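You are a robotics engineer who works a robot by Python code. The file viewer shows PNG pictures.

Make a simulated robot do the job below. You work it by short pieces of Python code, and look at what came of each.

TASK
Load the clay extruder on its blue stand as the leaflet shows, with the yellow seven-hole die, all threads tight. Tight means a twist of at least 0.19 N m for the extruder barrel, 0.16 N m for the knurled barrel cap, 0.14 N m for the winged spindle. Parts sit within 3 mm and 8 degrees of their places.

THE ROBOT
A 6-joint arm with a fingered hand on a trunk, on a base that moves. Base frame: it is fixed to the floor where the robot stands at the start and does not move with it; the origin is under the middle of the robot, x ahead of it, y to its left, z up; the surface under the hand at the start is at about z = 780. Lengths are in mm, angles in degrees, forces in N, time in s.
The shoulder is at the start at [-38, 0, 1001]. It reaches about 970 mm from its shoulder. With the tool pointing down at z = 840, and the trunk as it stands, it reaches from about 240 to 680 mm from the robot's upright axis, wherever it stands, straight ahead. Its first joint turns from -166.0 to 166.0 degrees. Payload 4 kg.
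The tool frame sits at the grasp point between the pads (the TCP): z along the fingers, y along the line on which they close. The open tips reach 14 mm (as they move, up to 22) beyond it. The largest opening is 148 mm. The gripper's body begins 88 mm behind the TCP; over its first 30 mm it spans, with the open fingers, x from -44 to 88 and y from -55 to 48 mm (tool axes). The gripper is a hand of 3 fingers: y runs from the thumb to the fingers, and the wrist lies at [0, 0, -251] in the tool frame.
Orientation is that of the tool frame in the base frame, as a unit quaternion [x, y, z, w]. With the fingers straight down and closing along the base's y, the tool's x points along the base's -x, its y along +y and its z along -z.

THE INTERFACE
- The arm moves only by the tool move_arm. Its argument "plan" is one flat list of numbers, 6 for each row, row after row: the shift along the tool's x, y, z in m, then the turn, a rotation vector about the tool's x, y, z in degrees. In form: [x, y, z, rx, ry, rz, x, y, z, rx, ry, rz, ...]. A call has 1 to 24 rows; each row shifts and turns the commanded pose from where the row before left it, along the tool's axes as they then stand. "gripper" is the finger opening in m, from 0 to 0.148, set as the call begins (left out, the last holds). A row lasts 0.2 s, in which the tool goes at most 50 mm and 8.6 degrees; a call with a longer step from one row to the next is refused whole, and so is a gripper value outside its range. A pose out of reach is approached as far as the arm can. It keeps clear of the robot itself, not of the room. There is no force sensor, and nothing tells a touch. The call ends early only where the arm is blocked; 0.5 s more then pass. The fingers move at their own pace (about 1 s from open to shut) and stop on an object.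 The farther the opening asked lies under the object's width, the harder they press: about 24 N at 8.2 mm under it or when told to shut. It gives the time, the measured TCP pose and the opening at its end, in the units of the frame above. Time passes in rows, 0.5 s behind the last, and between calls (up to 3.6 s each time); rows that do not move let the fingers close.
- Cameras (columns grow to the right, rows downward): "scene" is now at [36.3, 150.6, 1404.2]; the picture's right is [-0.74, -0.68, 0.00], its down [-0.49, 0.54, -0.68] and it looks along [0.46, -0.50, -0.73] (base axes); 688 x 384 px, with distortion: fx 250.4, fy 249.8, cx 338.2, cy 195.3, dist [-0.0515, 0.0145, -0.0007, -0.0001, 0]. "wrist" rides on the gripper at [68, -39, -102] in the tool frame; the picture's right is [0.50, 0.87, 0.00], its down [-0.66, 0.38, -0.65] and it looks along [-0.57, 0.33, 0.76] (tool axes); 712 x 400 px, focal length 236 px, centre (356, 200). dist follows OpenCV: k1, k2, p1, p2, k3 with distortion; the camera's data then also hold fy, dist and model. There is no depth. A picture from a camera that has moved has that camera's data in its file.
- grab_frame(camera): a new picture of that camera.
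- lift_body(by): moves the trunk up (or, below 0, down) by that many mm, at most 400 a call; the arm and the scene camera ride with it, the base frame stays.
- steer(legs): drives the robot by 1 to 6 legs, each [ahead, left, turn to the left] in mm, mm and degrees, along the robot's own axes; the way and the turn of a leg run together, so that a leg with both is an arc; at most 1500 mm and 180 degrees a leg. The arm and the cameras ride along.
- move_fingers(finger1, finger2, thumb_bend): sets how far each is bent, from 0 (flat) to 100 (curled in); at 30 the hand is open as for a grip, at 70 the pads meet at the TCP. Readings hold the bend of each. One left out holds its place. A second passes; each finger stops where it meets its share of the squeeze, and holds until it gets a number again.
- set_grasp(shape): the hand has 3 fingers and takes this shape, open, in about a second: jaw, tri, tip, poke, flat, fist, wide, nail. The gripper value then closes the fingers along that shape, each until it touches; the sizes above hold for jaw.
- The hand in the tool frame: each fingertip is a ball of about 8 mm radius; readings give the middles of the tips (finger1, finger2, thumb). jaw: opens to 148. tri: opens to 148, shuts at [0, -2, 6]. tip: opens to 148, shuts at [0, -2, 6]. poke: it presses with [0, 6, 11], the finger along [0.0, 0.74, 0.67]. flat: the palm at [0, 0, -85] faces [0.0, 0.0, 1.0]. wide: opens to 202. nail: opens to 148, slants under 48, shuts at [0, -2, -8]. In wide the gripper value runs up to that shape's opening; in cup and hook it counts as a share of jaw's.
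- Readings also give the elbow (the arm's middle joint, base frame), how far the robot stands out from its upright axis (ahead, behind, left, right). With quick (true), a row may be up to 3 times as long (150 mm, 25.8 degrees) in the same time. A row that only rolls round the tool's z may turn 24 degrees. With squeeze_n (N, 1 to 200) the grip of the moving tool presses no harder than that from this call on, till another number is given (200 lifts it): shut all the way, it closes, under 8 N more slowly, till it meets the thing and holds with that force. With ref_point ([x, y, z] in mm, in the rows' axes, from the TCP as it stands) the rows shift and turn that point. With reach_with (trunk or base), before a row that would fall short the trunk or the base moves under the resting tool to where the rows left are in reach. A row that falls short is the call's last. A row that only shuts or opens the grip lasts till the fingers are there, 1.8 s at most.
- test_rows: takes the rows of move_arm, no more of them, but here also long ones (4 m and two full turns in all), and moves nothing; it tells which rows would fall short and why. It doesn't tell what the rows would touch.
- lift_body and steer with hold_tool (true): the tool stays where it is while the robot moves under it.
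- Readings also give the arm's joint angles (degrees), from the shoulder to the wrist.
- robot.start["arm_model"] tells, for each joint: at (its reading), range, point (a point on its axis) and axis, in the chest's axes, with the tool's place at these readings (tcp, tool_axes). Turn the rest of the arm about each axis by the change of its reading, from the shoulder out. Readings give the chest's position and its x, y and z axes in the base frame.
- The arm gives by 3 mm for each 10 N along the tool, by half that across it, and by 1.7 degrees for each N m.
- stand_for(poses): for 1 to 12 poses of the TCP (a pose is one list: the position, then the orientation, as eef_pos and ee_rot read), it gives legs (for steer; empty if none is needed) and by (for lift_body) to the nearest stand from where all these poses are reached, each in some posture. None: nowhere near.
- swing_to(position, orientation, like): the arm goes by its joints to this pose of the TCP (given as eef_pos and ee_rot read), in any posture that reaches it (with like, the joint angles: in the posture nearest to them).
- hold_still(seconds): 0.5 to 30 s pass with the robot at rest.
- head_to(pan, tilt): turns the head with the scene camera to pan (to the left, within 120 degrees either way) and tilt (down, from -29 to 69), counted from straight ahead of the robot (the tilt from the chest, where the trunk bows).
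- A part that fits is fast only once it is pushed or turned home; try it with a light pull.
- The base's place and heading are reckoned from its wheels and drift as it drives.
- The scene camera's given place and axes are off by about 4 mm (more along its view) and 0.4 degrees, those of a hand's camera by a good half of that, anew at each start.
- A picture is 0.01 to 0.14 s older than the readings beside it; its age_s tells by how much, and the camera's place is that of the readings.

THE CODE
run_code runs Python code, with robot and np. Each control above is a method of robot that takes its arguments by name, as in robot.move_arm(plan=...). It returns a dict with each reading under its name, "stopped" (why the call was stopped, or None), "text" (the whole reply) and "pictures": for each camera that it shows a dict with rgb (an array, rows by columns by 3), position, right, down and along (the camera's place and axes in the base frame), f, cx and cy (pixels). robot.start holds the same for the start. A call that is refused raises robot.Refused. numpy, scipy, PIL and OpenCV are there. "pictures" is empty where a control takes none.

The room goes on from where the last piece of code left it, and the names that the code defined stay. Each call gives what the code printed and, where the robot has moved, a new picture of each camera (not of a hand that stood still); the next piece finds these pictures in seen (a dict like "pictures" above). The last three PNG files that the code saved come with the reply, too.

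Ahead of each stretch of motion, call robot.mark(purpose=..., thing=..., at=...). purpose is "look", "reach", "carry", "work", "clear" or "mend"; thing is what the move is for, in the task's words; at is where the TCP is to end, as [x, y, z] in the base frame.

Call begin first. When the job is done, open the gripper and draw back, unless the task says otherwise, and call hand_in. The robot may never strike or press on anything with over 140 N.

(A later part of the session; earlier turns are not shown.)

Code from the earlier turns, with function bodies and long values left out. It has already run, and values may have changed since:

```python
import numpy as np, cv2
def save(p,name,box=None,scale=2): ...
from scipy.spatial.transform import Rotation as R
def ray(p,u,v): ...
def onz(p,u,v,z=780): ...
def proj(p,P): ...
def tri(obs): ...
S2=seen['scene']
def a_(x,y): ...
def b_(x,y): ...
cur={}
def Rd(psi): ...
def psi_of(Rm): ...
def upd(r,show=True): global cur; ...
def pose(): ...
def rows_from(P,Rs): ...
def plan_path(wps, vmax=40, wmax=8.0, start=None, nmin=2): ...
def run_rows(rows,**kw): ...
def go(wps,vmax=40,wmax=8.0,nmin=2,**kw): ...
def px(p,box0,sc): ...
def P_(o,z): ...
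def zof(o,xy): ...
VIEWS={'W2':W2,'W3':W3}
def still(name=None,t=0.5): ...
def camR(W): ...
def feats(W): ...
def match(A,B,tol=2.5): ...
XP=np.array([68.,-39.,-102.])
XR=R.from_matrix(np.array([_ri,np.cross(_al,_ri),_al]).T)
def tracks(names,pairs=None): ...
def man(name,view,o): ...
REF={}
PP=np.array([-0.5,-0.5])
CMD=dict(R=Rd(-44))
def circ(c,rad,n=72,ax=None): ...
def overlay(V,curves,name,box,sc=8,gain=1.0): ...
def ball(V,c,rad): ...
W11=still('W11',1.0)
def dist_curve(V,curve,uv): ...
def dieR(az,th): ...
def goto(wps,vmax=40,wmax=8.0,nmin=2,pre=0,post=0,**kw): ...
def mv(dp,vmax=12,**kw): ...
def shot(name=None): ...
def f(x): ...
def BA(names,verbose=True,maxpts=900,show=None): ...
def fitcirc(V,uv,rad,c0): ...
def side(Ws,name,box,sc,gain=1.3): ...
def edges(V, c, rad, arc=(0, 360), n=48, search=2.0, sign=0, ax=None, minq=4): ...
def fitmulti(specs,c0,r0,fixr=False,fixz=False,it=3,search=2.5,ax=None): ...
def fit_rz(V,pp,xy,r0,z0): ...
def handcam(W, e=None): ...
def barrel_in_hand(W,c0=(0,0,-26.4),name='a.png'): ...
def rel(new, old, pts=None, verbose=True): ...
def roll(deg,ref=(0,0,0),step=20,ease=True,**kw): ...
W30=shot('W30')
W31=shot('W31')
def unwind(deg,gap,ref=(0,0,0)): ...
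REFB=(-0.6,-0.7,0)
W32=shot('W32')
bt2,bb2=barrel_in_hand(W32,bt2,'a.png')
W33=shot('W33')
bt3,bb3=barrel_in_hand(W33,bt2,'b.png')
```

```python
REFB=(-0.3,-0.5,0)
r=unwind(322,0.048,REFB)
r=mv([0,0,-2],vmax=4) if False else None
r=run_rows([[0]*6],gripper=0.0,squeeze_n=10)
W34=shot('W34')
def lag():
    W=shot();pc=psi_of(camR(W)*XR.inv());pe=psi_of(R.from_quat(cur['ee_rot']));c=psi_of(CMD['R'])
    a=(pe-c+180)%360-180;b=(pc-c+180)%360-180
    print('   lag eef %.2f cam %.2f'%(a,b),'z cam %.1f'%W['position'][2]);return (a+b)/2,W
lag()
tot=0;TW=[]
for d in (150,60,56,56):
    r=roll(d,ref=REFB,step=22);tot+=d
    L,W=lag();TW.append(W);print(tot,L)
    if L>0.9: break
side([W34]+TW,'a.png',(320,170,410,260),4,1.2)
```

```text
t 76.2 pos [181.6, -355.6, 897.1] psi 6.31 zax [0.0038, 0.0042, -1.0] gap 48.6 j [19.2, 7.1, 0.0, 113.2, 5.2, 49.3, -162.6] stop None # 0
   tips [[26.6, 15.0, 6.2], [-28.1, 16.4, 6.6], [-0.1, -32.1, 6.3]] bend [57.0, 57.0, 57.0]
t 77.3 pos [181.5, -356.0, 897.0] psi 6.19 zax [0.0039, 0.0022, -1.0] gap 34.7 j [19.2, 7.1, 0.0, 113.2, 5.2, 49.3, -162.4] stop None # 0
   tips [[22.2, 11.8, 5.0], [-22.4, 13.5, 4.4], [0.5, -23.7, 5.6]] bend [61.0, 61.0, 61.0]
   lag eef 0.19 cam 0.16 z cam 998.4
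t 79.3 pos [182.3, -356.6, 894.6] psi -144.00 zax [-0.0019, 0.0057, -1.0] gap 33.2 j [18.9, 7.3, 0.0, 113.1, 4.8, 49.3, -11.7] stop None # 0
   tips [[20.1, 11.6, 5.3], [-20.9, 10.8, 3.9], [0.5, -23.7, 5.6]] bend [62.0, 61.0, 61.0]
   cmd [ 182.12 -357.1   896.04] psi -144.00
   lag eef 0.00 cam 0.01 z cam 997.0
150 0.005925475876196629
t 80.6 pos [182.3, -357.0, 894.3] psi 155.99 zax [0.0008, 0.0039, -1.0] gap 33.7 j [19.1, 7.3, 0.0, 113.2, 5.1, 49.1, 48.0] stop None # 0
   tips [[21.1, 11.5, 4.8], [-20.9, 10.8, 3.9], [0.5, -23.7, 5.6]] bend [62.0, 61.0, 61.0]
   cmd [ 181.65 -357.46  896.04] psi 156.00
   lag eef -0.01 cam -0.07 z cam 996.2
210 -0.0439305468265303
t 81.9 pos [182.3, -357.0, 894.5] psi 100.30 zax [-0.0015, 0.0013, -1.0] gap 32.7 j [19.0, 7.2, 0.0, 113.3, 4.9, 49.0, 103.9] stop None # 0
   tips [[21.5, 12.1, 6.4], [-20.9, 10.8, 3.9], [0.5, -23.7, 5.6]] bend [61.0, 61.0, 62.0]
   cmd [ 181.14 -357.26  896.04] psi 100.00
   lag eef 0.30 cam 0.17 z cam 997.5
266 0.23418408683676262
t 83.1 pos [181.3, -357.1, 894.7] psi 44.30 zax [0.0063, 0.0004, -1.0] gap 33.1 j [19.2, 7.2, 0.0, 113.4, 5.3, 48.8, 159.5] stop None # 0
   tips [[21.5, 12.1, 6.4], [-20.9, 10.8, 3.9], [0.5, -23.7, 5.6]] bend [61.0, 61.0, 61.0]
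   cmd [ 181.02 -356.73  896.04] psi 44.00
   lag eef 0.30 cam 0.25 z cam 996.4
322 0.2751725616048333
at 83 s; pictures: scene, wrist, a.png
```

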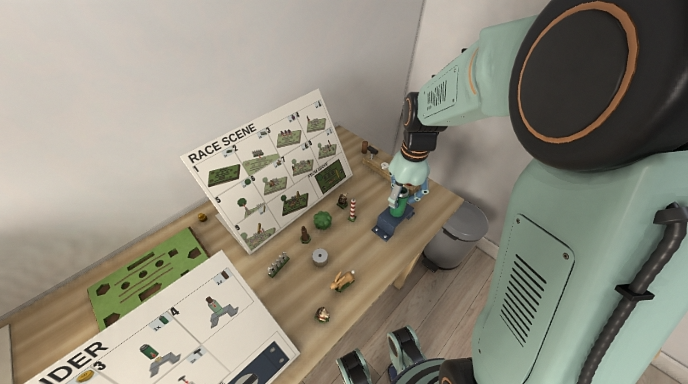

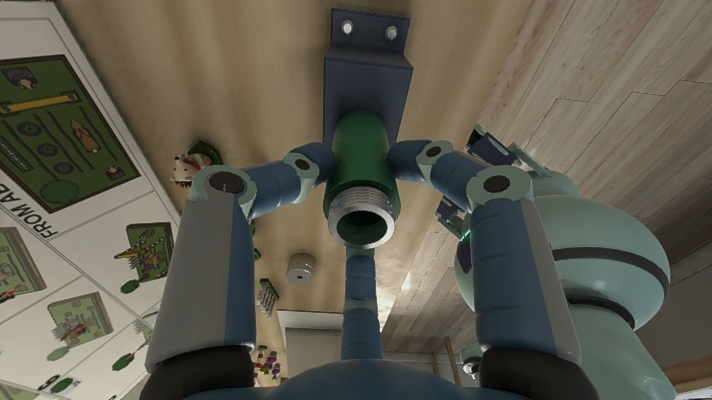

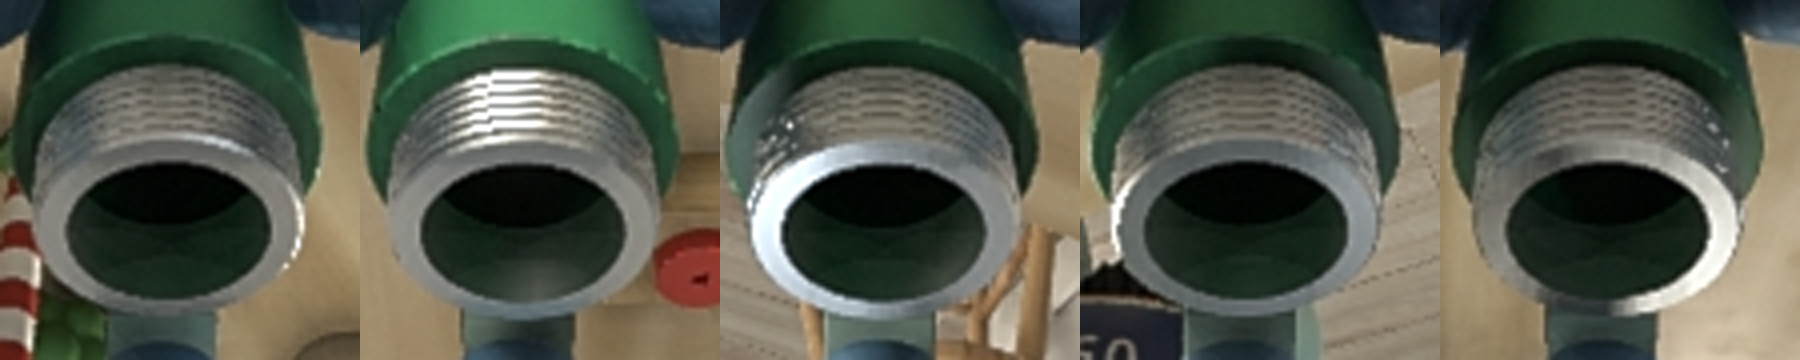

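```python
for i,W in enumerate(TW): VIEWS['T%d'%i]=W
B=BA(['W2','W18','W21','W27','W29','W31','W32','W33','W34','T2','T3'],show=7)
for n in('W29','W31','W32','W33','W34','T2','T3'):
    t,b=barrel_in_hand(VIEWS[n],bt2,'c.png');print(n,'top',REF[n]['P']+REF[n]['Q'].apply(t))
side([VIEWS[n] for n in('W31','W33','T3')],'a.png',(315,100,410,255),6,1.4)
```

```text
W29 P [ 180.76 -356.3   899.19] d [ 0.36 -0.1   0.39] psi 6.21 tilt [0.27 0.14] n 435
W31 P [ 181.11 -356.94  897.29] d [ 0.21 -0.44  0.39] psi 44.48 tilt [0.07 0.06] n 267
W32 P [ 181.6  -355.78  895.71] d [-0.1   0.52  0.31] psi 6.20 tilt [0.05 0.34] n 452
W33 P [ 181.93 -356.4   894.42] d [ 0.13 -1.5  -0.58] psi 44.43 tilt [0.03 0.29] n 257
W34 P [ 181.4  -356.66  896.72] d [-0.1  -0.66 -0.28] psi 6.11 tilt [0.21 0.21] n 438
T2 P [ 180.42 -358.61  895.43] d [-1.88 -1.61  0.93] psi 100.28 tilt [0.01 0.17] n 27
T3 P [ 181.88 -357.15  894.71] d [ 0.58 -0.05  0.01] psi 44.31 tilt [0.36 0.05] n 266
ext [-1.74 -1.92  4.    0.14  0.08 -0.3 ] given [ 0.36 -1.11  0.25  0.04  0.04  0.05] pts 903 med err px 0.12 prior chi2 68 144
  scr1 [ 188.14 -295.29  787.69]
  scr2 [ 217.32 -306.62  789.31]
  footA [ 130.07 -410.62  783.82]
  fit [ -0.52   0.11 -28.16  11.27] n [48] rms 0.13
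top [ -0.52   0.11 -28.16] bottom [ 0.23 -0.38 62.34] 29 rms 0.13
W29 top [ 181.126 -356.198  927.353]
  fit [ -0.39   0.01 -27.91  11.27] n [48] rms 0.13
top [ -0.39   0.01 -27.91] bottom [ 0.05 -0.28 62.59] 29 rms 0.13
W31 top [ 181.35  -356.687  925.203]
  fit [  0.69  -0.2  -29.95  11.27] n [48] rms 0.15
top [  0.69  -0.2  -29.95] bottom [ 1.   -1.   60.55] 29 rms 0.09
W32 top [ 180.907 -356.231  925.654]
  fit [  0.29   0.31 -29.07  11.27] n [48] rms 0.13
top [  0.29   0.31 -29.07] bottom [ 1.   -0.21 61.43] 28 rms 0.13
W33 top [ 181.49  -356.528  923.497]
  fit [  2.57  -1.05 -32.25  11.27] n [14] rms 0.63
top [  2.57  -1.05 -32.25] bottom [ 2.28 -1.   58.25] 28 rms 0.43
W34 top [ 178.847 -358.106  928.961]
  fit [  1.22  -0.65 -31.06  11.27] n [11] rms 0.57
top [  1.22  -0.65 -31.06] bottom [ 1.69 -0.6  59.44] 29 rms 0.61
T2 top [ 181.275 -359.784  926.488]
  fit [  2.75  -1.56 -31.89  11.27] n [21] rms 0.61
top [  2.75  -1.56 -31.89] bottom [ 2.02 -0.27 58.61] 29 rms 0.27
T3 top [ 180.804 -360.219  926.59 ]
at 83 s; pictures: c.png, a.png
```

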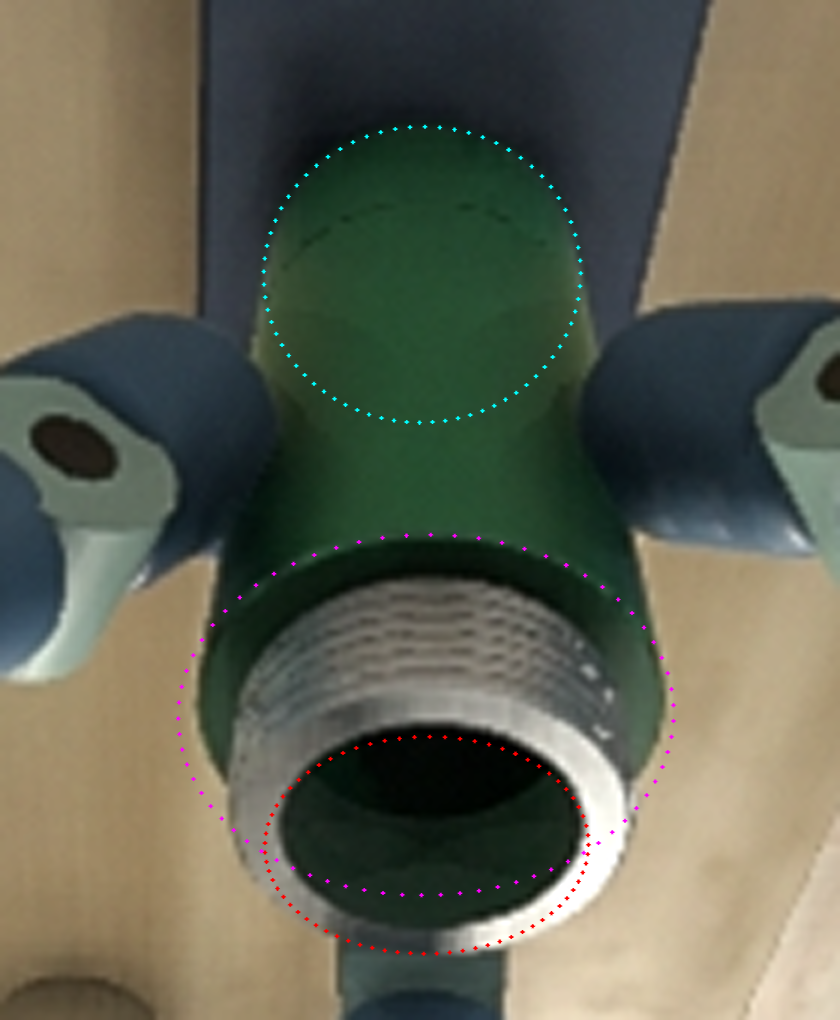

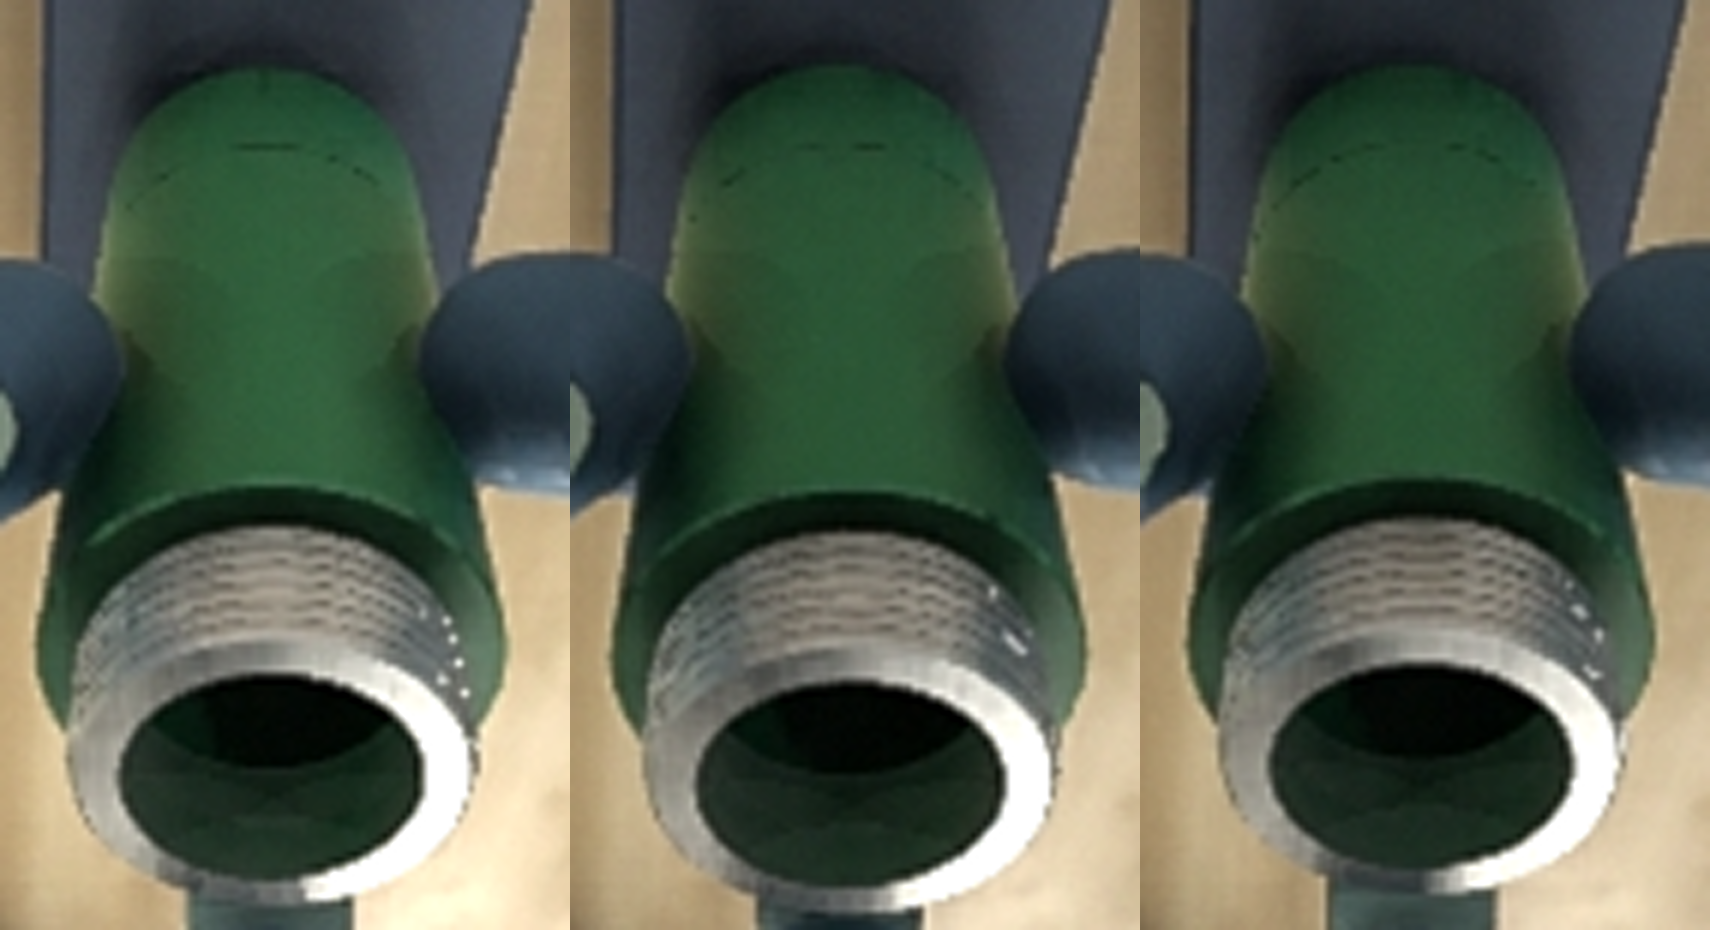

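```python
for n in('W34','T0','T1','T2','T3'):
    t,b=barrel_in_hand(VIEWS[n],(0,0,-27),'c.png')
    if n in REF: print(n,'top',REF[n]['P']+REF[n]['Q'].apply(t))
```

```text
fit [  0.27   0.54 -27.14  11.27] n [48] rms 0.12
top [  0.27   0.54 -27.14] bottom [ 0.84 -0.03 63.36] 28 rms 0.52
W34 top [ 180.98  -356.253  923.86 ]
  fit [  0.08  -0.08 -27.59  11.27] n [48] rms 0.12
top [  0.08  -0.08 -27.59] bottom [ 0.23  0.11 62.91] 29 rms 0.11
  fit [ -0.01   0.05 -27.44  11.27] n [48] rms 0.12
top [ -0.01   0.05 -27.44] bottom [ 0.26  0.04 63.06] 29 rms 0.52
  fit [  0.17   0.29 -27.13  11.27] n [48] rms 0.10
top [  0.17   0.29 -27.13] bottom [ 0.49  0.   63.37] 29 rms 0.65
T2 top [ 180.165 -358.913  922.56 ]
  fit [ -0.02   0.61 -26.86  11.27] n [48] rms 0.11
top [ -0.02   0.61 -26.86] bottom [ 0.57  0.67 63.64] 29 rms 0.15
T3 top [ 181.303 -356.726  921.562]
at 83 s; pictures: c.png
```

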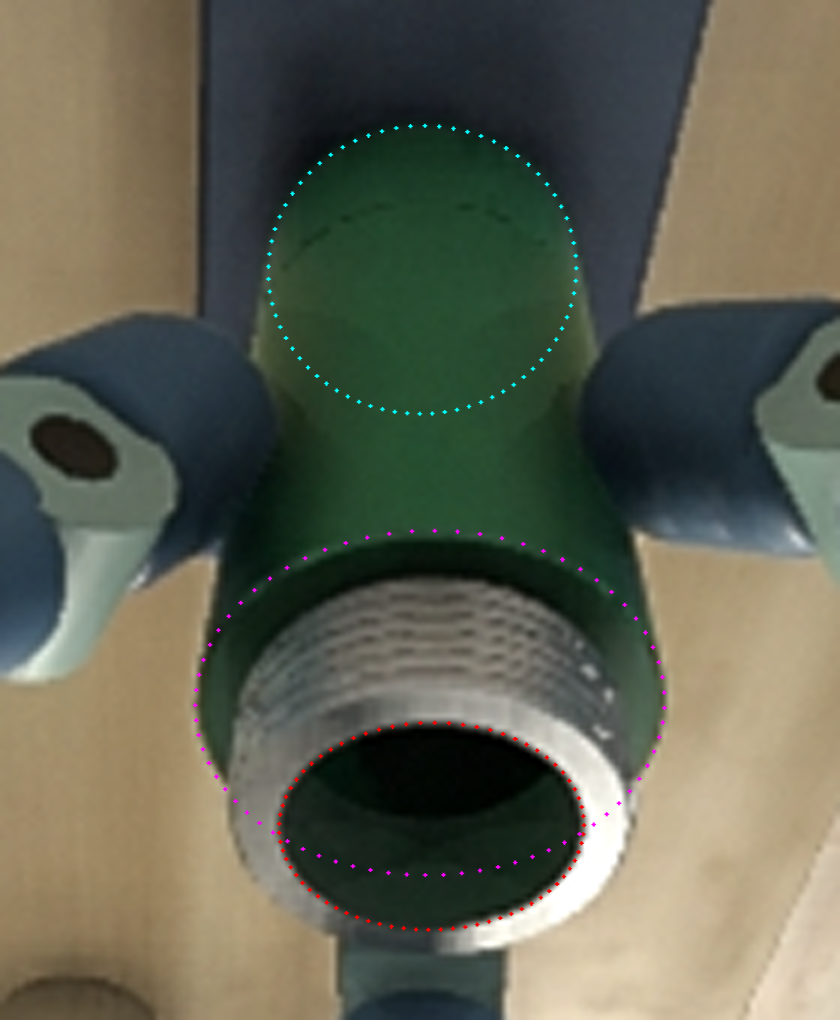

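```python
REFB=(0,0,0)
r=unwind(322,0.048,REFB)
r=run_rows([[0]*6],gripper=0.0,squeeze_n=10)
W35=shot('W35');lag()
tot=0;TW=[]
for d in (100,40,40):
    r=roll(d,ref=REFB,step=20);tot+=d
    L,W=lag();TW.append(W);print(tot,L)
    if L>0.75: break
side([W35]+TW,'a.png',(290,120,430,260),3,1.2)
```

```text
t 87.4 pos [180.6, -356.9, 895.3] psi 6.42 zax [0.0018, 0.0041, -1.0] gap 48.0 j [19.2, 7.1, 0.0, 113.3, 5.1, 49.2, -162.6] stop None # 0
   tips [[27.7, 16.2, 6.4], [-27.6, 16.1, 6.3], [0.1, -31.7, 5.8]] bend [57.0, 57.0, 57.0]
t 88.8 pos [180.0, -356.1, 895.2] psi 6.19 zax [0.0019, 0.0021, -1.0] gap 33.7 j [19.2, 7.2, 0.0, 113.3, 5.1, 49.1, -162.4] stop None # 0
   tips [[21.5, 12.4, 5.2], [-22.3, 12.6, 5.2], [0.0, -23.7, 6.3]] bend [62.0, 61.0, 62.0]
   lag eef 0.19 cam 0.13 z cam 997.8
t 90.4 pos [180.3, -356.0, 894.5] psi -93.89 zax [0.0015, 0.0014, -1.0] gap 32.8 j [19.1, 7.1, 0.0, 113.5, 4.9, 48.8, -62.0] stop None # 0
   tips [[22.5, 11.4, 4.4], [-20.7, 14.0, 5.4], [0.1, -22.6, 6.2]] bend [61.0, 61.0, 62.0]
   cmd [ 181.02 -356.73  896.04] psi -94.00
   lag eef 0.11 cam 0.12 z cam 996.6
100 0.11806403819883826
t 91.2 pos [179.7, -355.8, 895.1] psi -133.48 zax [-0.0016, 0.0037, -1.0] gap 32.5 j [19.1, 7.1, 0.0, 113.4, 4.7, 49.1, -22.3] stop None # 0
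   tips [[22.7, 8.8, 4.6], [-19.1, 14.7, 5.4], [0.1, -22.6, 6.2]] bend [61.0, 62.0, 62.0]
   cmd [ 181.02 -356.73  896.04] psi -134.00
   lag eef 0.52 cam 0.48 z cam 998.0
140 0.5006526081632359
t 92.0 pos [181.0, -354.2, 895.8] psi -173.46 zax [-0.0023, 0.0059, -1.0] gap 33.2 j [19.0, 7.1, 0.0, 113.3, 5.1, 49.4, 17.5] stop None # 0
   tips [[22.3, 9.6, 5.3], [-23.4, 9.8, 4.6], [0.2, -22.1, 6.1]] bend [62.0, 61.0, 62.0]
   cmd [ 181.02 -356.73  896.04] psi -174.00
   lag eef 0.54 cam 0.50 z cam 999.0
180 0.5171998291240669
at 92 s; pictures: scene, wrist, a.png
```

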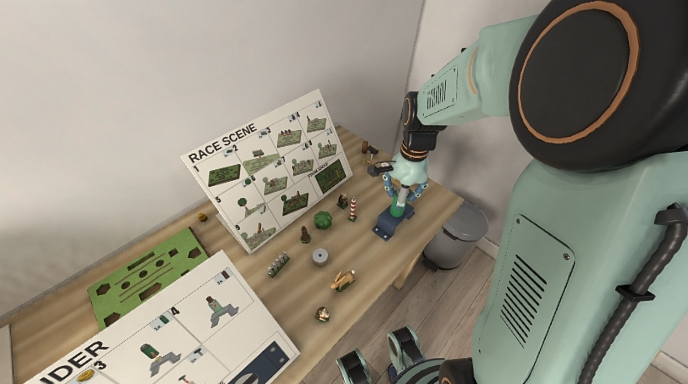

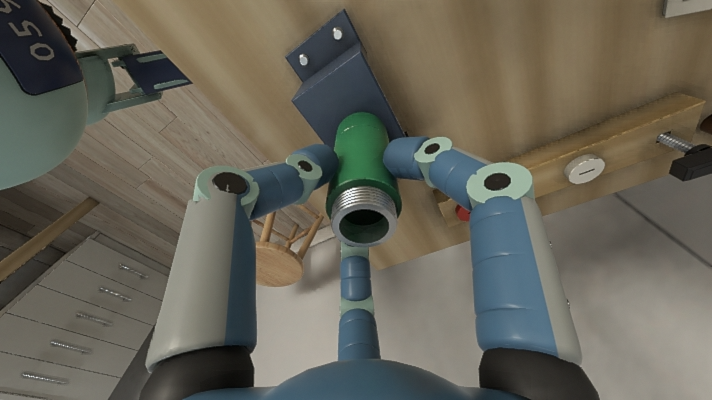

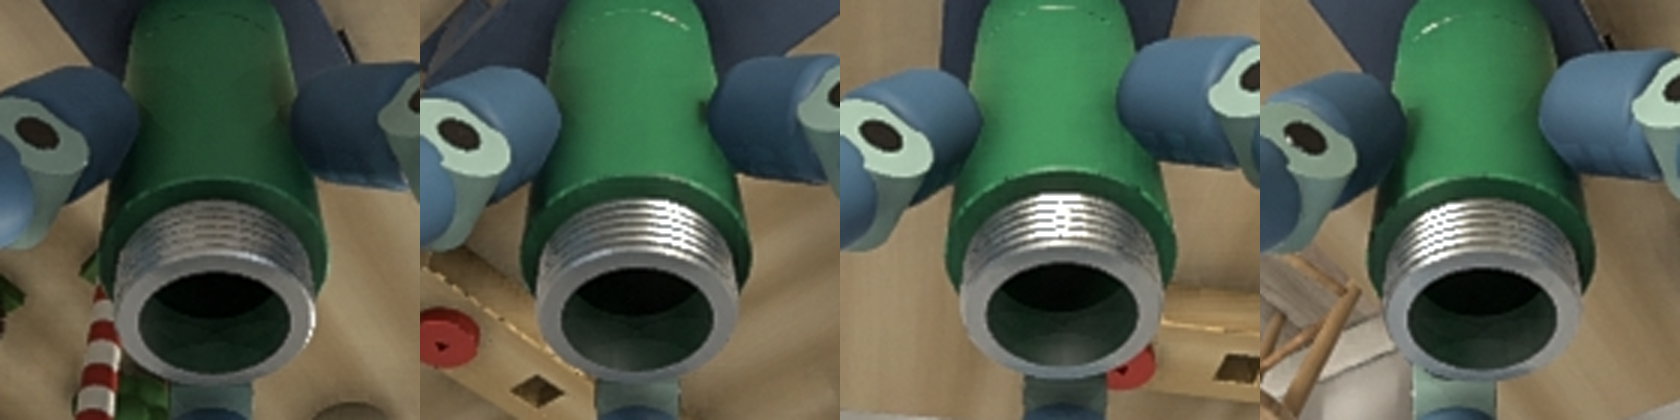

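```python
r=run_rows([[0]*6],gripper=0.0,squeeze_n=18)
lag()
r=roll(25,step=9)
L,W36=lag()
```

```text
t 92.7 pos [181.0, -353.5, 895.7] psi -173.58 zax [-0.0003, 0.006, -1.0] gap 32.4 j [19.0, 7.1, 0.0, 113.4, 5.2, 49.4, 17.6] stop None # 0
   tips [[22.3, 9.6, 5.3], [-23.1, 10.0, 5.3], [0.3, -20.9, 5.0]] bend [62.0, 61.0, 62.0]
   lag eef 0.42 cam 0.41 z cam 999.0
t 94.0 pos [181.8, -355.9, 896.4] psi 161.58 zax [0.0062, 0.001, -1.0] gap 33.2 j [19.1, 7.0, 0.0, 113.4, 5.4, 48.9, 42.1] stop None # 0
   tips [[21.4, 10.3, 4.4], [-20.1, 15.0, 5.2], [0.3, -20.9, 5.0]] bend [63.0, 62.0, 62.0]
   cmd [ 181.02 -356.73  896.04] psi 161.00
   lag eef 0.58 cam 0.61 z cam 998.4
at 94 s; pictures: scene, wrist
```

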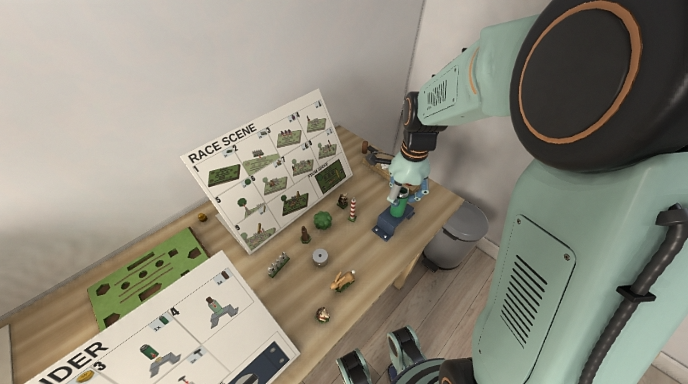

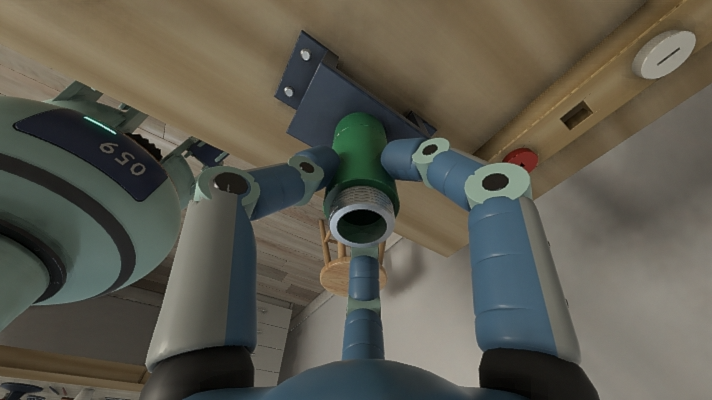

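```python
robot.mark(purpose="clear",thing="extruder barrel",at=[181,-356.7,896])
r=run_rows([[0]*6],gripper=0.052)
L,W37=lag();VIEWS['W37']=W37
t,b=barrel_in_hand(W37,(0,0,-25),'c.png')
B=BA(['W2','W3','W4','W11','W12','W13','W18','W29','W30'],show=1)
side([S2,robot.grab_frame(camera='scene')['pictures']['scene']],'c.png',(365,180,425,245),10,1.1)
save(np.clip(W30['rgb']*1.2,0,255).astype(np.uint8),'a.png',(555,180,665,260),12)
save(np.clip(W11['rgb']*1.7,0,255).astype(np.uint8),'b.png',(225,210,305,300),12)
```

```text
t 95.2 pos [181.3, -355.8, 895.3] psi 161.25 zax [0.0062, 0.001, -1.0] gap 51.1 j [19.2, 7.1, 0.0, 113.5, 5.4, 48.8, 42.4] stop None # 0
   tips [[29.2, 17.4, 5.4], [-28.6, 16.6, 6.3], [0.0, -34.1, 5.8]] bend [56.0, 56.0, 56.0]
   lag eef 0.25 cam 0.26 z cam 998.2
  fit [  0.77   0.03 -25.92  11.27] n [48] rms 0.09
top [  0.77   0.03 -25.92] bottom [ 0.45  0.01 64.58] 29 rms 0.66
W30 P [ 183.88 -358.63  897.31] d [ 0.88 -1.73 -1.09] psi -154.06 tilt [-0.25  0.03] n 26
ext [-1.67 -1.94  4.    0.01 -0.02 -0.05] given [-0.61 -1.35  0.05  0.04  0.11 -0.  ] pts 905 med err px 0.10 prior chi2 60 120
  yel [ 222.95 -528.18  811.86]
  raceBR [ 365.38 -486.22  780.98]
  scr1 [ 188.49 -294.83  786.08]
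  scr2 [ 217.63 -306.51  788.07]
  footA [ 129.28 -410.75  782.  ]
at 95 s; pictures: scene, wrist, c.png, a.png, b.png
```

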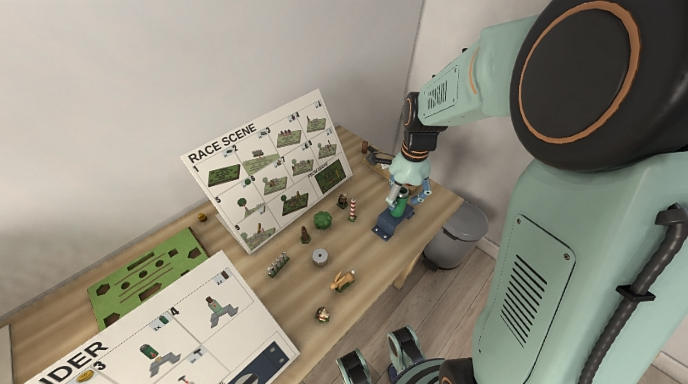

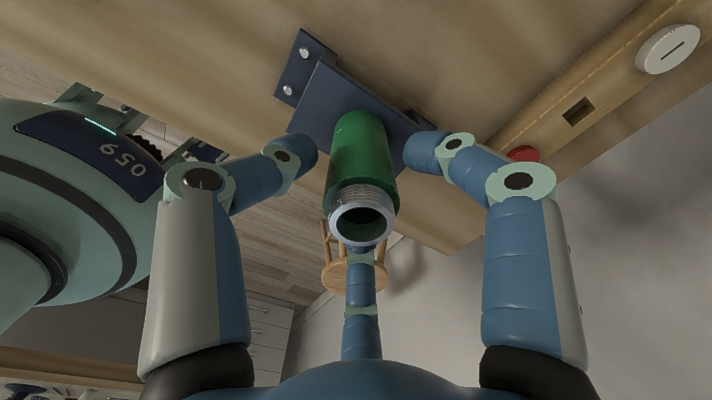

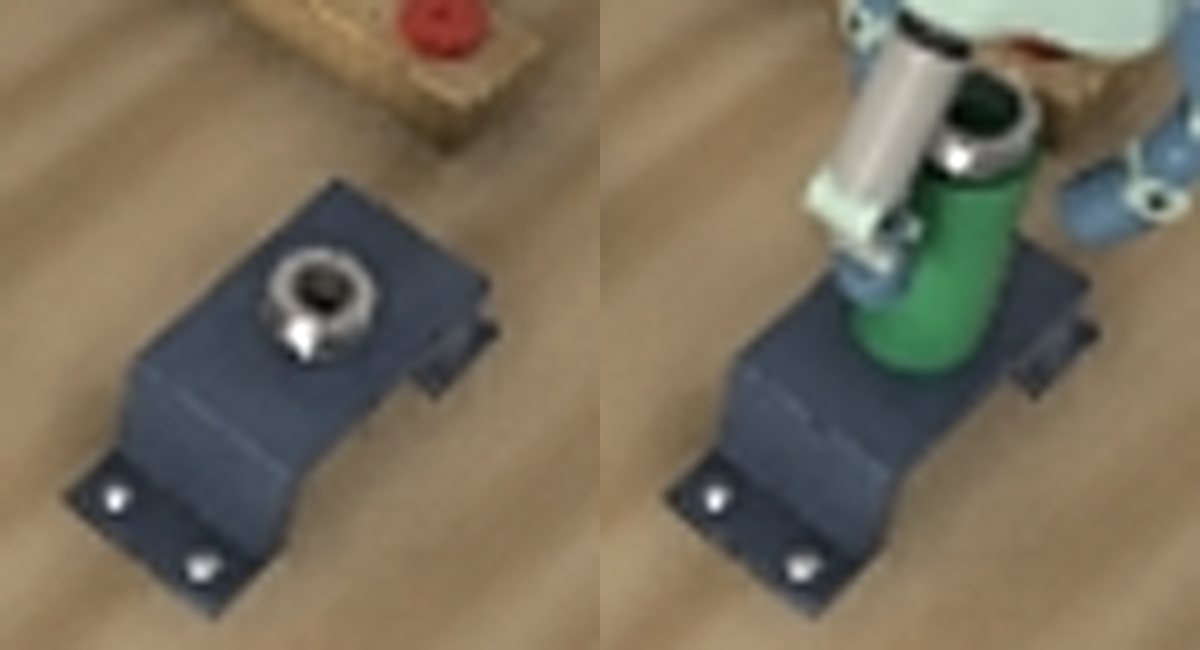

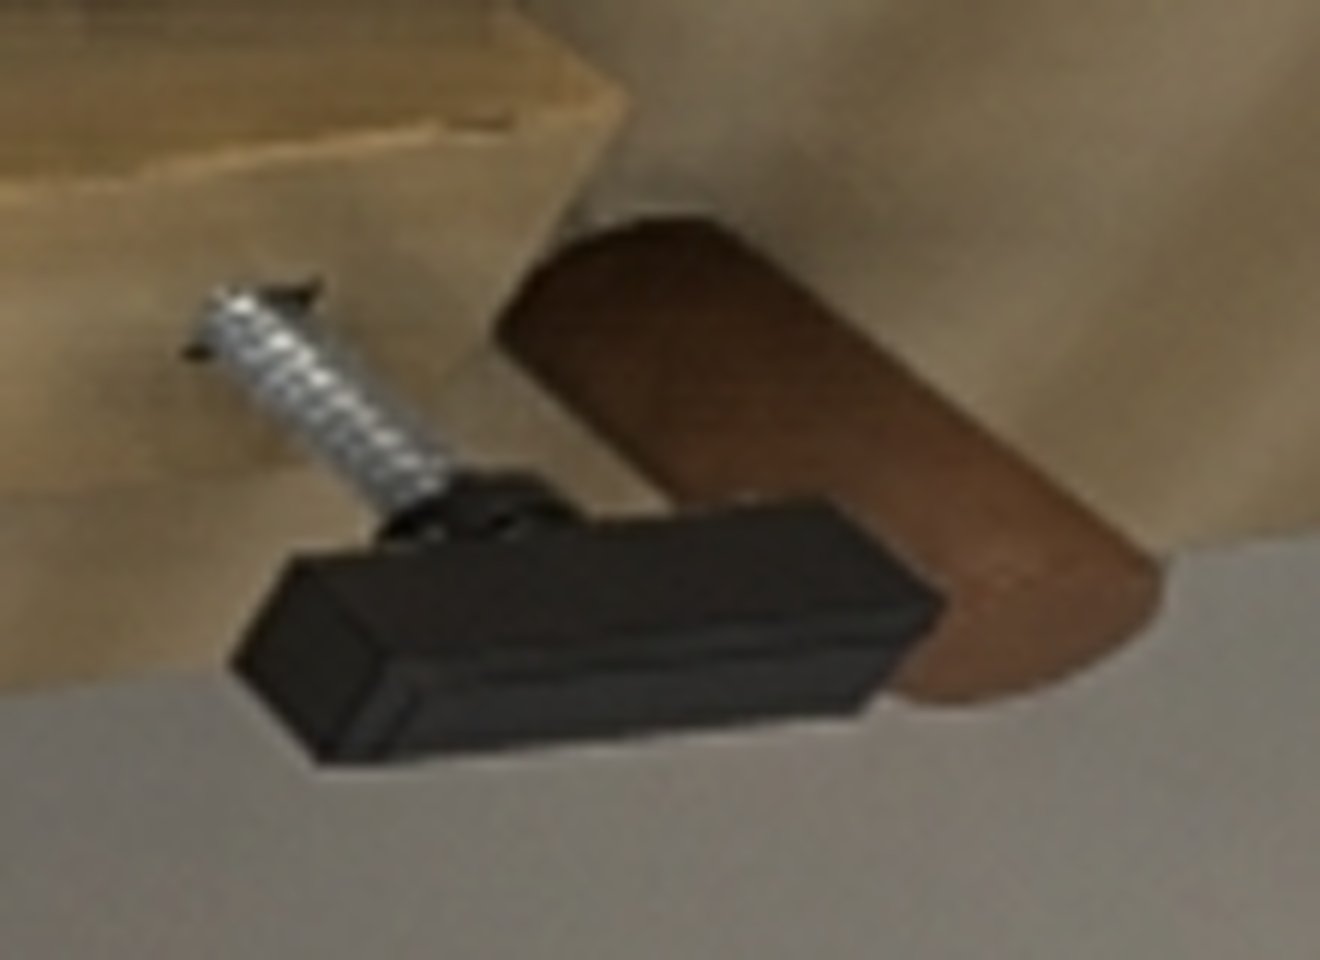

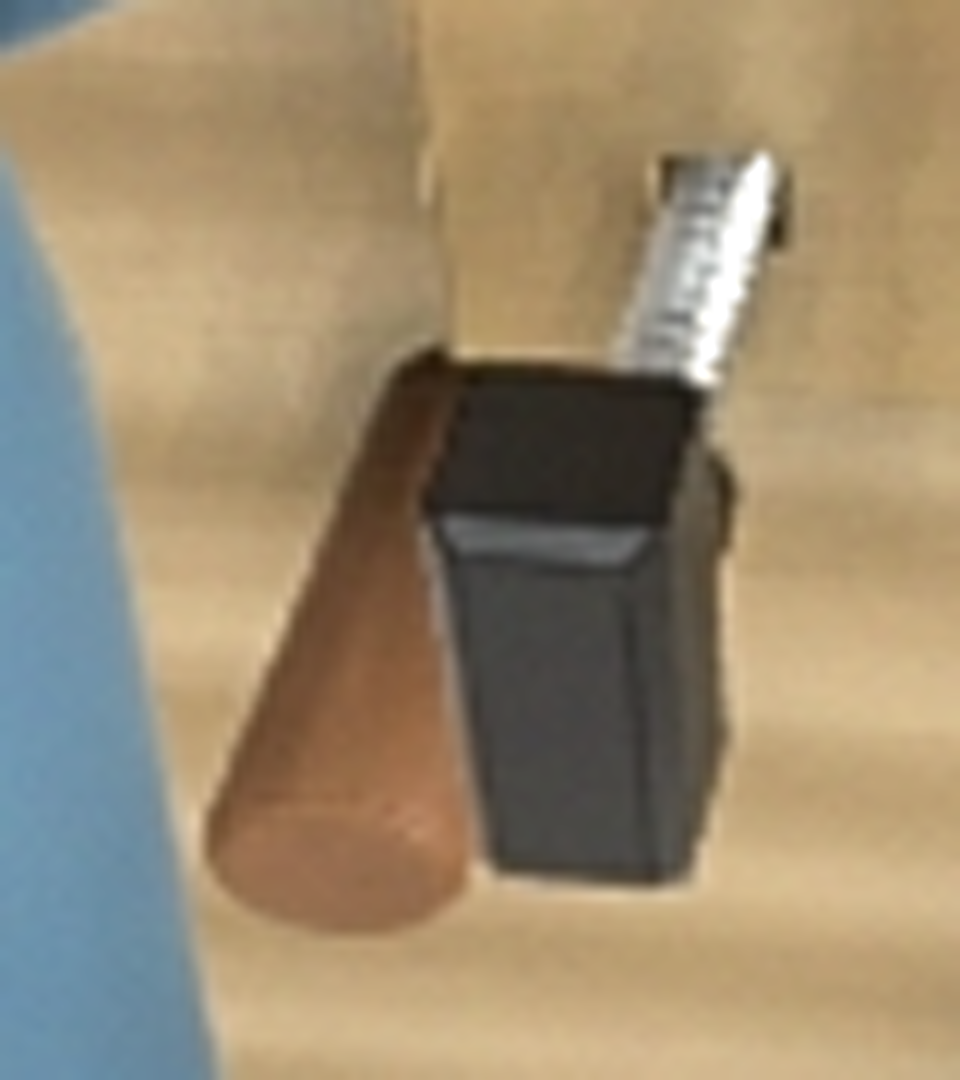

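```python
p11=px(REF['W11'],(225,210),12);p30=px(REF['W30'],(555,180),12);p3=px(REF['W3'],(290,200),10)
CL,e=tri([p11(338,868),p3(232,692),(REF['W2'],)+b_(170,950)[1:]]);print(CL,e,proj(REF['W30'],CL),p30(1020,635)[1:])
print('clay dia',np.linalg.norm(P_(p11(206,850),CL[2])-P_(p11(470,885),CL[2])))
for n,o in dict(nearR=[p11(668,522),p3(615,440),p30(385,645)],nearL=[p11(425,512),p3(470,432),p30(318,765)],nearRb=[p11(700,378),p3(620,345),p30(298,558)],farR=[p11(690,880),p30(948,600)],farL=[p11(487,868),p3(430,680),p30(865,712)]).items():
    print(n,*tri(o))
print('shaft at rack',P_(p11(728,200),804.5),P_(p30(250,320),804.5))
print('table end',[onz(REF['W11'],u,v) for u,v in((120,0),(165,120),(243,315))])
print(robot.stand_for(poses=[[float(CL[0]),float(CL[1]),835.]+list(Rd(161).as_quat()),[float(CL[0]),float(CL[1]),900.]+list(Rd(161).as_quat())]))
```

```text
[ 365.847 -618.344  828.648] [array([-0.7, -0.4]), array([0.4, 0.1]), array([0.1, 0.2])] [[637.188 233.866]] (639.5416666666666, 232.45833333333334)
clay dia 20.078243107131254
nearR [ 312.52  -559.392  844.709] [array([-0.2,  0.3]), array([ 0.1, -0.4]), array([0.2, 0. ])]
nearL [ 306.535 -571.308  846.217] [array([0. , 0.3]), array([-0. , -0.3]), array([0., 0.])]
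nearRb [ 311.791 -559.17   834.786] [array([0.2, 0.6]), array([-0.2,  0.2]), array([-0.8, -0.2])]
farR [ 347.675 -574.274  846.195] [array([-0. ,  0.1]), array([-0.1, -0.1])]
farL [ 342.785 -586.596  846.532] [array([0. , 0.3]), array([-0.1, -0. ]), array([-0.3, -0.1])]
shaft at rack [ 325.445 -571.346  804.5  ] [ 326.589 -570.869  804.5  ]
table end [array([ 162.091, -597.5  ,  780.   ]), array([ 223.75 , -624.062,  780.   ]), array([ 528.041, -746.613,  780.   ])]
{'stopped': None, 'text': 'legs: [[225.0, -75.0, 0.0], [0.0, 0.0, 15.0]]\nby: -100.0', 'legs': [[225.0, -75.0, 0.0], [0.0, 0.0, 15.0]], 'by': -100.0, 'pictures': {}}
at 95 s; pictures: scene, wrist
```

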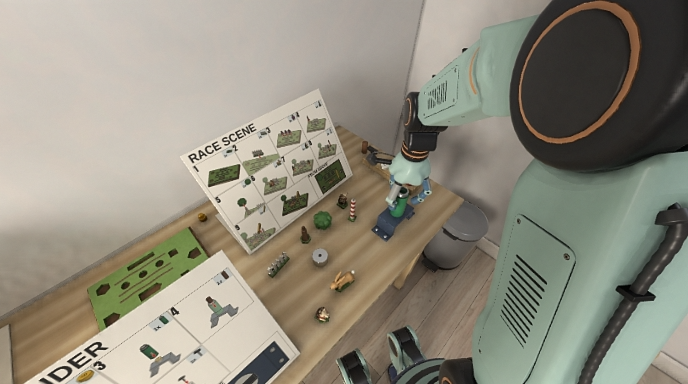

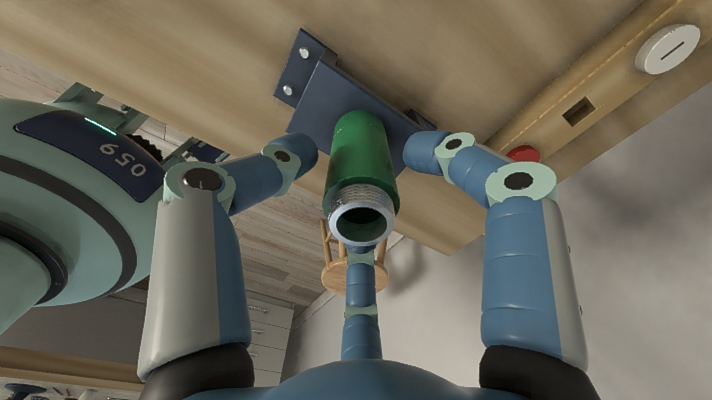

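```python
def Rt(psi,az,lean):
    # tool pointing down, its tip leaning toward azimuth az
    ax=np.array([np.sin(np.radians(az)),-np.cos(np.radians(az)),0])
    return R.from_rotvec(ax*lean,degrees=True)*Rd(psi)
def test(p,Q,via=None):
    P=[CMD['P']]+[np.array(v[0],float) for v in (via or [])]+[np.array(p,float)];Qs=[CMD['R']]+[v[1] for v in (via or [])]+[Q]
    t=robot.test_rows(plan=[float(x) for x in rows_from(P,Qs).ravel()]);print(t['text'])
print(Rt(0,0,10).apply([0,0,1]))
via=[([181,-357,960],Rd(-150))]
for lean in (0,8,12,16):
    print('clay lean',lean);test([CL[0],CL[1],828],Rt(-90,-58,lean),via)
for lean in (0,12,20):
    print('piston lean',lean);test([711,-135,805],Rt(-20,-11,lean),via)
for n,(u,v,z) in dict(legfoot=(398,288,0),legtop=(413,262,700),wheelR=(405,345,100),wheelL=(350,362,100)).items(): print(n,onz(S2,u,v,z))
```

```text
[ 0.174  0.    -0.985]
clay lean 0
would fall short: row 2 (row 2: the arm is stretched; short by 41.0 mm and 7.0 degrees; no clear posture reaches the last pose from here; it does with the base 100.0 mm ahead and 0.0 to the left; it does with the tool turned by [-21.0, -21.0, 0.0] degrees about the base axes; with reach_with the robot looks for a place from which the rows are in reach)
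fingertips at the last pose, as now bent (base frame): [[384.0, -589.0, 821.0], [384.0, -647.0, 821.0], [333.0, -618.0, 821.0]]
clay lean 8
every row is in reach
fingertips at the last pose, as now bent (base frame): [[384.0, -589.0, 819.0], [384.0, -647.0, 825.0], [333.0, -619.0, 818.0]]
clay lean 12
every row is in reach
fingertips at the last pose, as now bent (base frame): [[385.0, -590.0, 818.0], [384.0, -647.0, 828.0], [334.0, -619.0, 817.0]]
clay lean 16
every row is in reach
fingertips at the last pose, as now bent (base frame): [[385.0, -590.0, 817.0], [384.0, -647.0, 830.0], [334.0, -620.0, 816.0]]
piston lean 0
would fall short: row 2 (row 2: the arm is stretched; short by 44.0 mm and 9.0 degrees; no clear posture reaches the last pose from here; it does with the base 71.0 mm ahead and 71.0 to the left; it does with the tool turned by [13.0, -27.0, 0.0] degrees about the base axes; with reach_with the robot looks for a place from which the rows are in reach)
fingertips at the last pose, as now bent (base frame): [[690.0, -108.0, 800.0], [744.0, -127.0, 800.0], [699.0, -165.0, 800.0]]
piston lean 12
every row is in reach
fingertips at the last pose, as now bent (base frame): [[691.0, -108.0, 795.0], [745.0, -127.0, 806.0], [701.0, -166.0, 799.0]]
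piston lean 20
every row is in reach
fingertips at the last pose, as now bent (base frame): [[693.0, -108.0, 791.0], [744.0, -127.0, 811.0], [702.0, -166.0, 798.0]]
legfoot [  58.69  -493.745    0.   ]
legtop [  91.49  -294.933  700.   ]
wheelR [ -35.919 -208.181  100.   ]
wheelL [169.045 -45.473 100.   ]
at 95 s; pictures: scene, wrist
```

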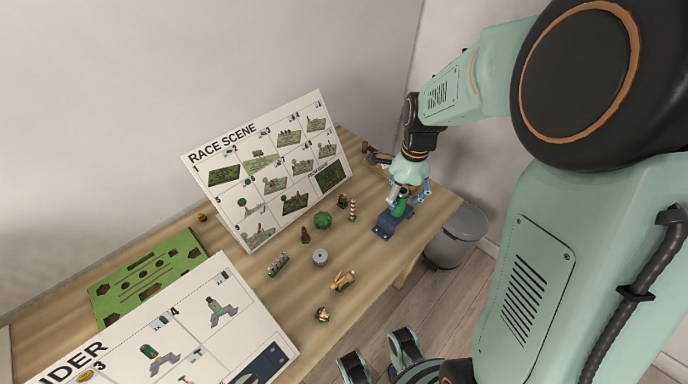

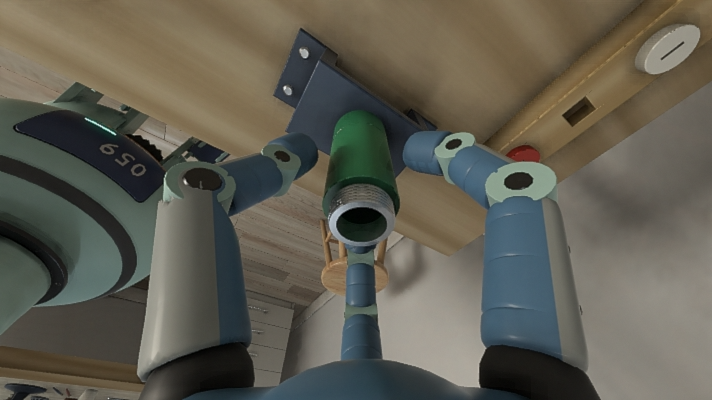

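```python
QC=Rt(-92,-58,10)
def tcp_for(ballc,Q,back=0): return np.array(ballc)-Q.apply([-0.3,-0.5,5.7+back])
hov=tcp_for([CL[0],CL[1],CL[2]-8],QC,48)
via=[([183,-360,948],Rd(170)),([270,-480,945],Rt(-140,-58,6))]
test(hov,QC,via)
robot.mark(purpose="reach",thing="clay slug",at=[float(v) for v in tcp_for([CL[0],CL[1],CL[2]-8],QC)])
r=goto([via[0]],vmax=25)  if False else None
r=goto(via+[(hov,QC)],vmax=32,gripper=0.05)
W38=shot('W38')
print(r['text'])
```

```text
every row is in reach
fingertips at the last pose, as now bent (base frame): [[381.0, -582.0, 864.0], [378.0, -640.0, 872.0], [329.0, -610.0, 863.0]]
t 98.8 pos [363.5, -609.9, 872.3] psi -91.63 zax [0.0932, -0.1454, -0.985] gap 49.1 j [15.4, 53.8, 0.0, 32.5, 3.4, 72.8, -57.5] stop None # 0
   tips [[29.2, 17.4, 5.4], [-27.8, 16.2, 6.0], [0.4, -33.7, 6.4]] bend [56.0, 57.0, 57.0]
   cmd [ 361.42 -610.15  873.54]
time: 98.8
eef_pos: [363.5, -609.9, 872.3]
ee_rot: [0.717, 0.692, -0.017, 0.085]
finger_gap: 49.1
shape: jaw
bend: [56.0, 57.0, 57.0]
fingertips: [[29.2, 17.4, 5.4], [-27.8, 16.2, 6.0], [0.4, -33.7, 6.4]]
joint angles: [15.4, 53.8, 0.0, 32.5, 3.4, 72.8, -57.5]
elbow: [157.3, -274.3, 1128.1]
joints allow a turn about the tool's z of: [230.0, -110.0]
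trunk travel left (down, up): [-150.0, 167.0]
robot x, y, heading: [2.2, 0.2, -44.0]
stands out: [747.0, 316.0, 355.0, 260.0]
chest position: [-48.8, 46.3, 1005.7]
chest axes: [[0.7059, -0.6807, -0.196], [0.6942, 0.7198, 0.0], [0.1411, -0.136, 0.9806]]
head pan, tilt: [-22.0, 50.0]
at 99 s; pictures: scene, wrist
```

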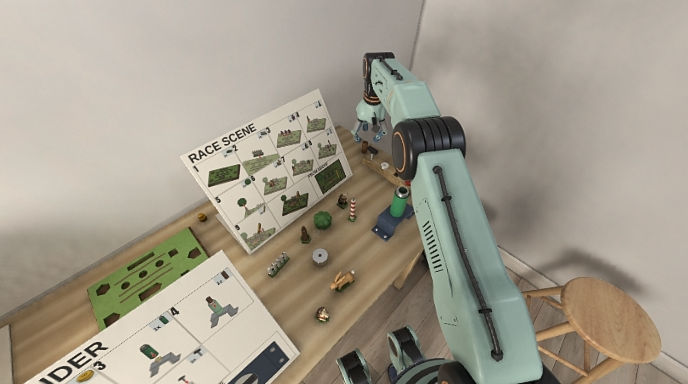

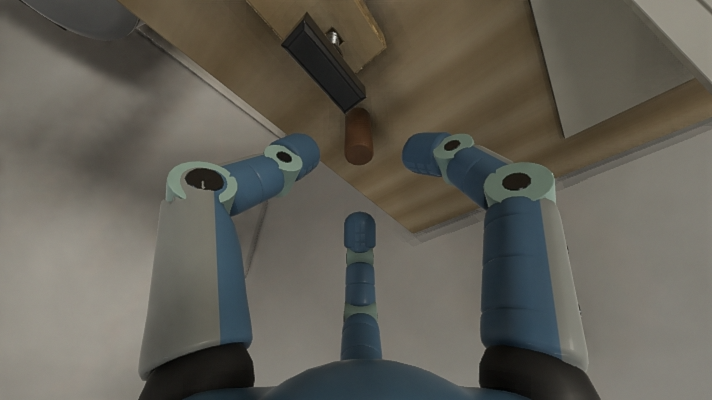

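```python
EXT=np.array([-1.95,-2.05,4.0,0.09,-0.05,-0.02]);GIV=np.array([-0.1,-1.1,0.2,0.04,0.06,0.0])
def handcam(W,e=None):
    e=EXT;M=(XR*R.from_rotvec(e[3:6],degrees=True)).as_matrix()
    return dict(rgb=W['rgb'],position=XP+e[:3],right=M[:,0],down=M[:,1],along=M[:,2],f=235.8,cx=356+PP[0],cy=200+PP[1])
def cal(W):
    Qe=R.from_quat(W['rd']['ee_rot']);Qc=camR(W)*(XR*R.from_rotvec(GIV[3:],degrees=True)).inv()
    Q=R.concatenate([Qe,Qc]).mean();P=(np.array(W['rd']['eef_pos'])+W['position']-Q.apply(XP+GIV[:3]))/2
    M=(Q*XR*R.from_rotvec(EXT[3:],degrees=True)).as_matrix()
    return dict(rgb=W['rgb'],position=P+Q.apply(XP+EXT[:3]),right=M[:,0],down=M[:,1],along=M[:,2],f=235.8,cx=356+PP[0],cy=200+PP[1],P=P,Q=Q)
def avgshot(name=None,n=4):
    W=shot(name);W['rgb']=np.mean([W['rgb']]+[robot.grab_frame(camera='wrist')['pictures']['wrist']['rgb'] for _ in range(n-1)],0).round().astype(np.uint8);return W
V=cal(W38);print(V['P'])
overlay(V,[circ(CL,10),circ([CL[0],CL[1],780.5],10)],'a.png',(320,90,400,180),12,2.0)
save(np.clip(W38['rgb']*2.0,0,255).astype(np.uint8),'b.png',(270,0,400,120),9)
```

```text
[ 363.592 -610.372  872.076]
at 99 s; pictures: a.png, b.png
```

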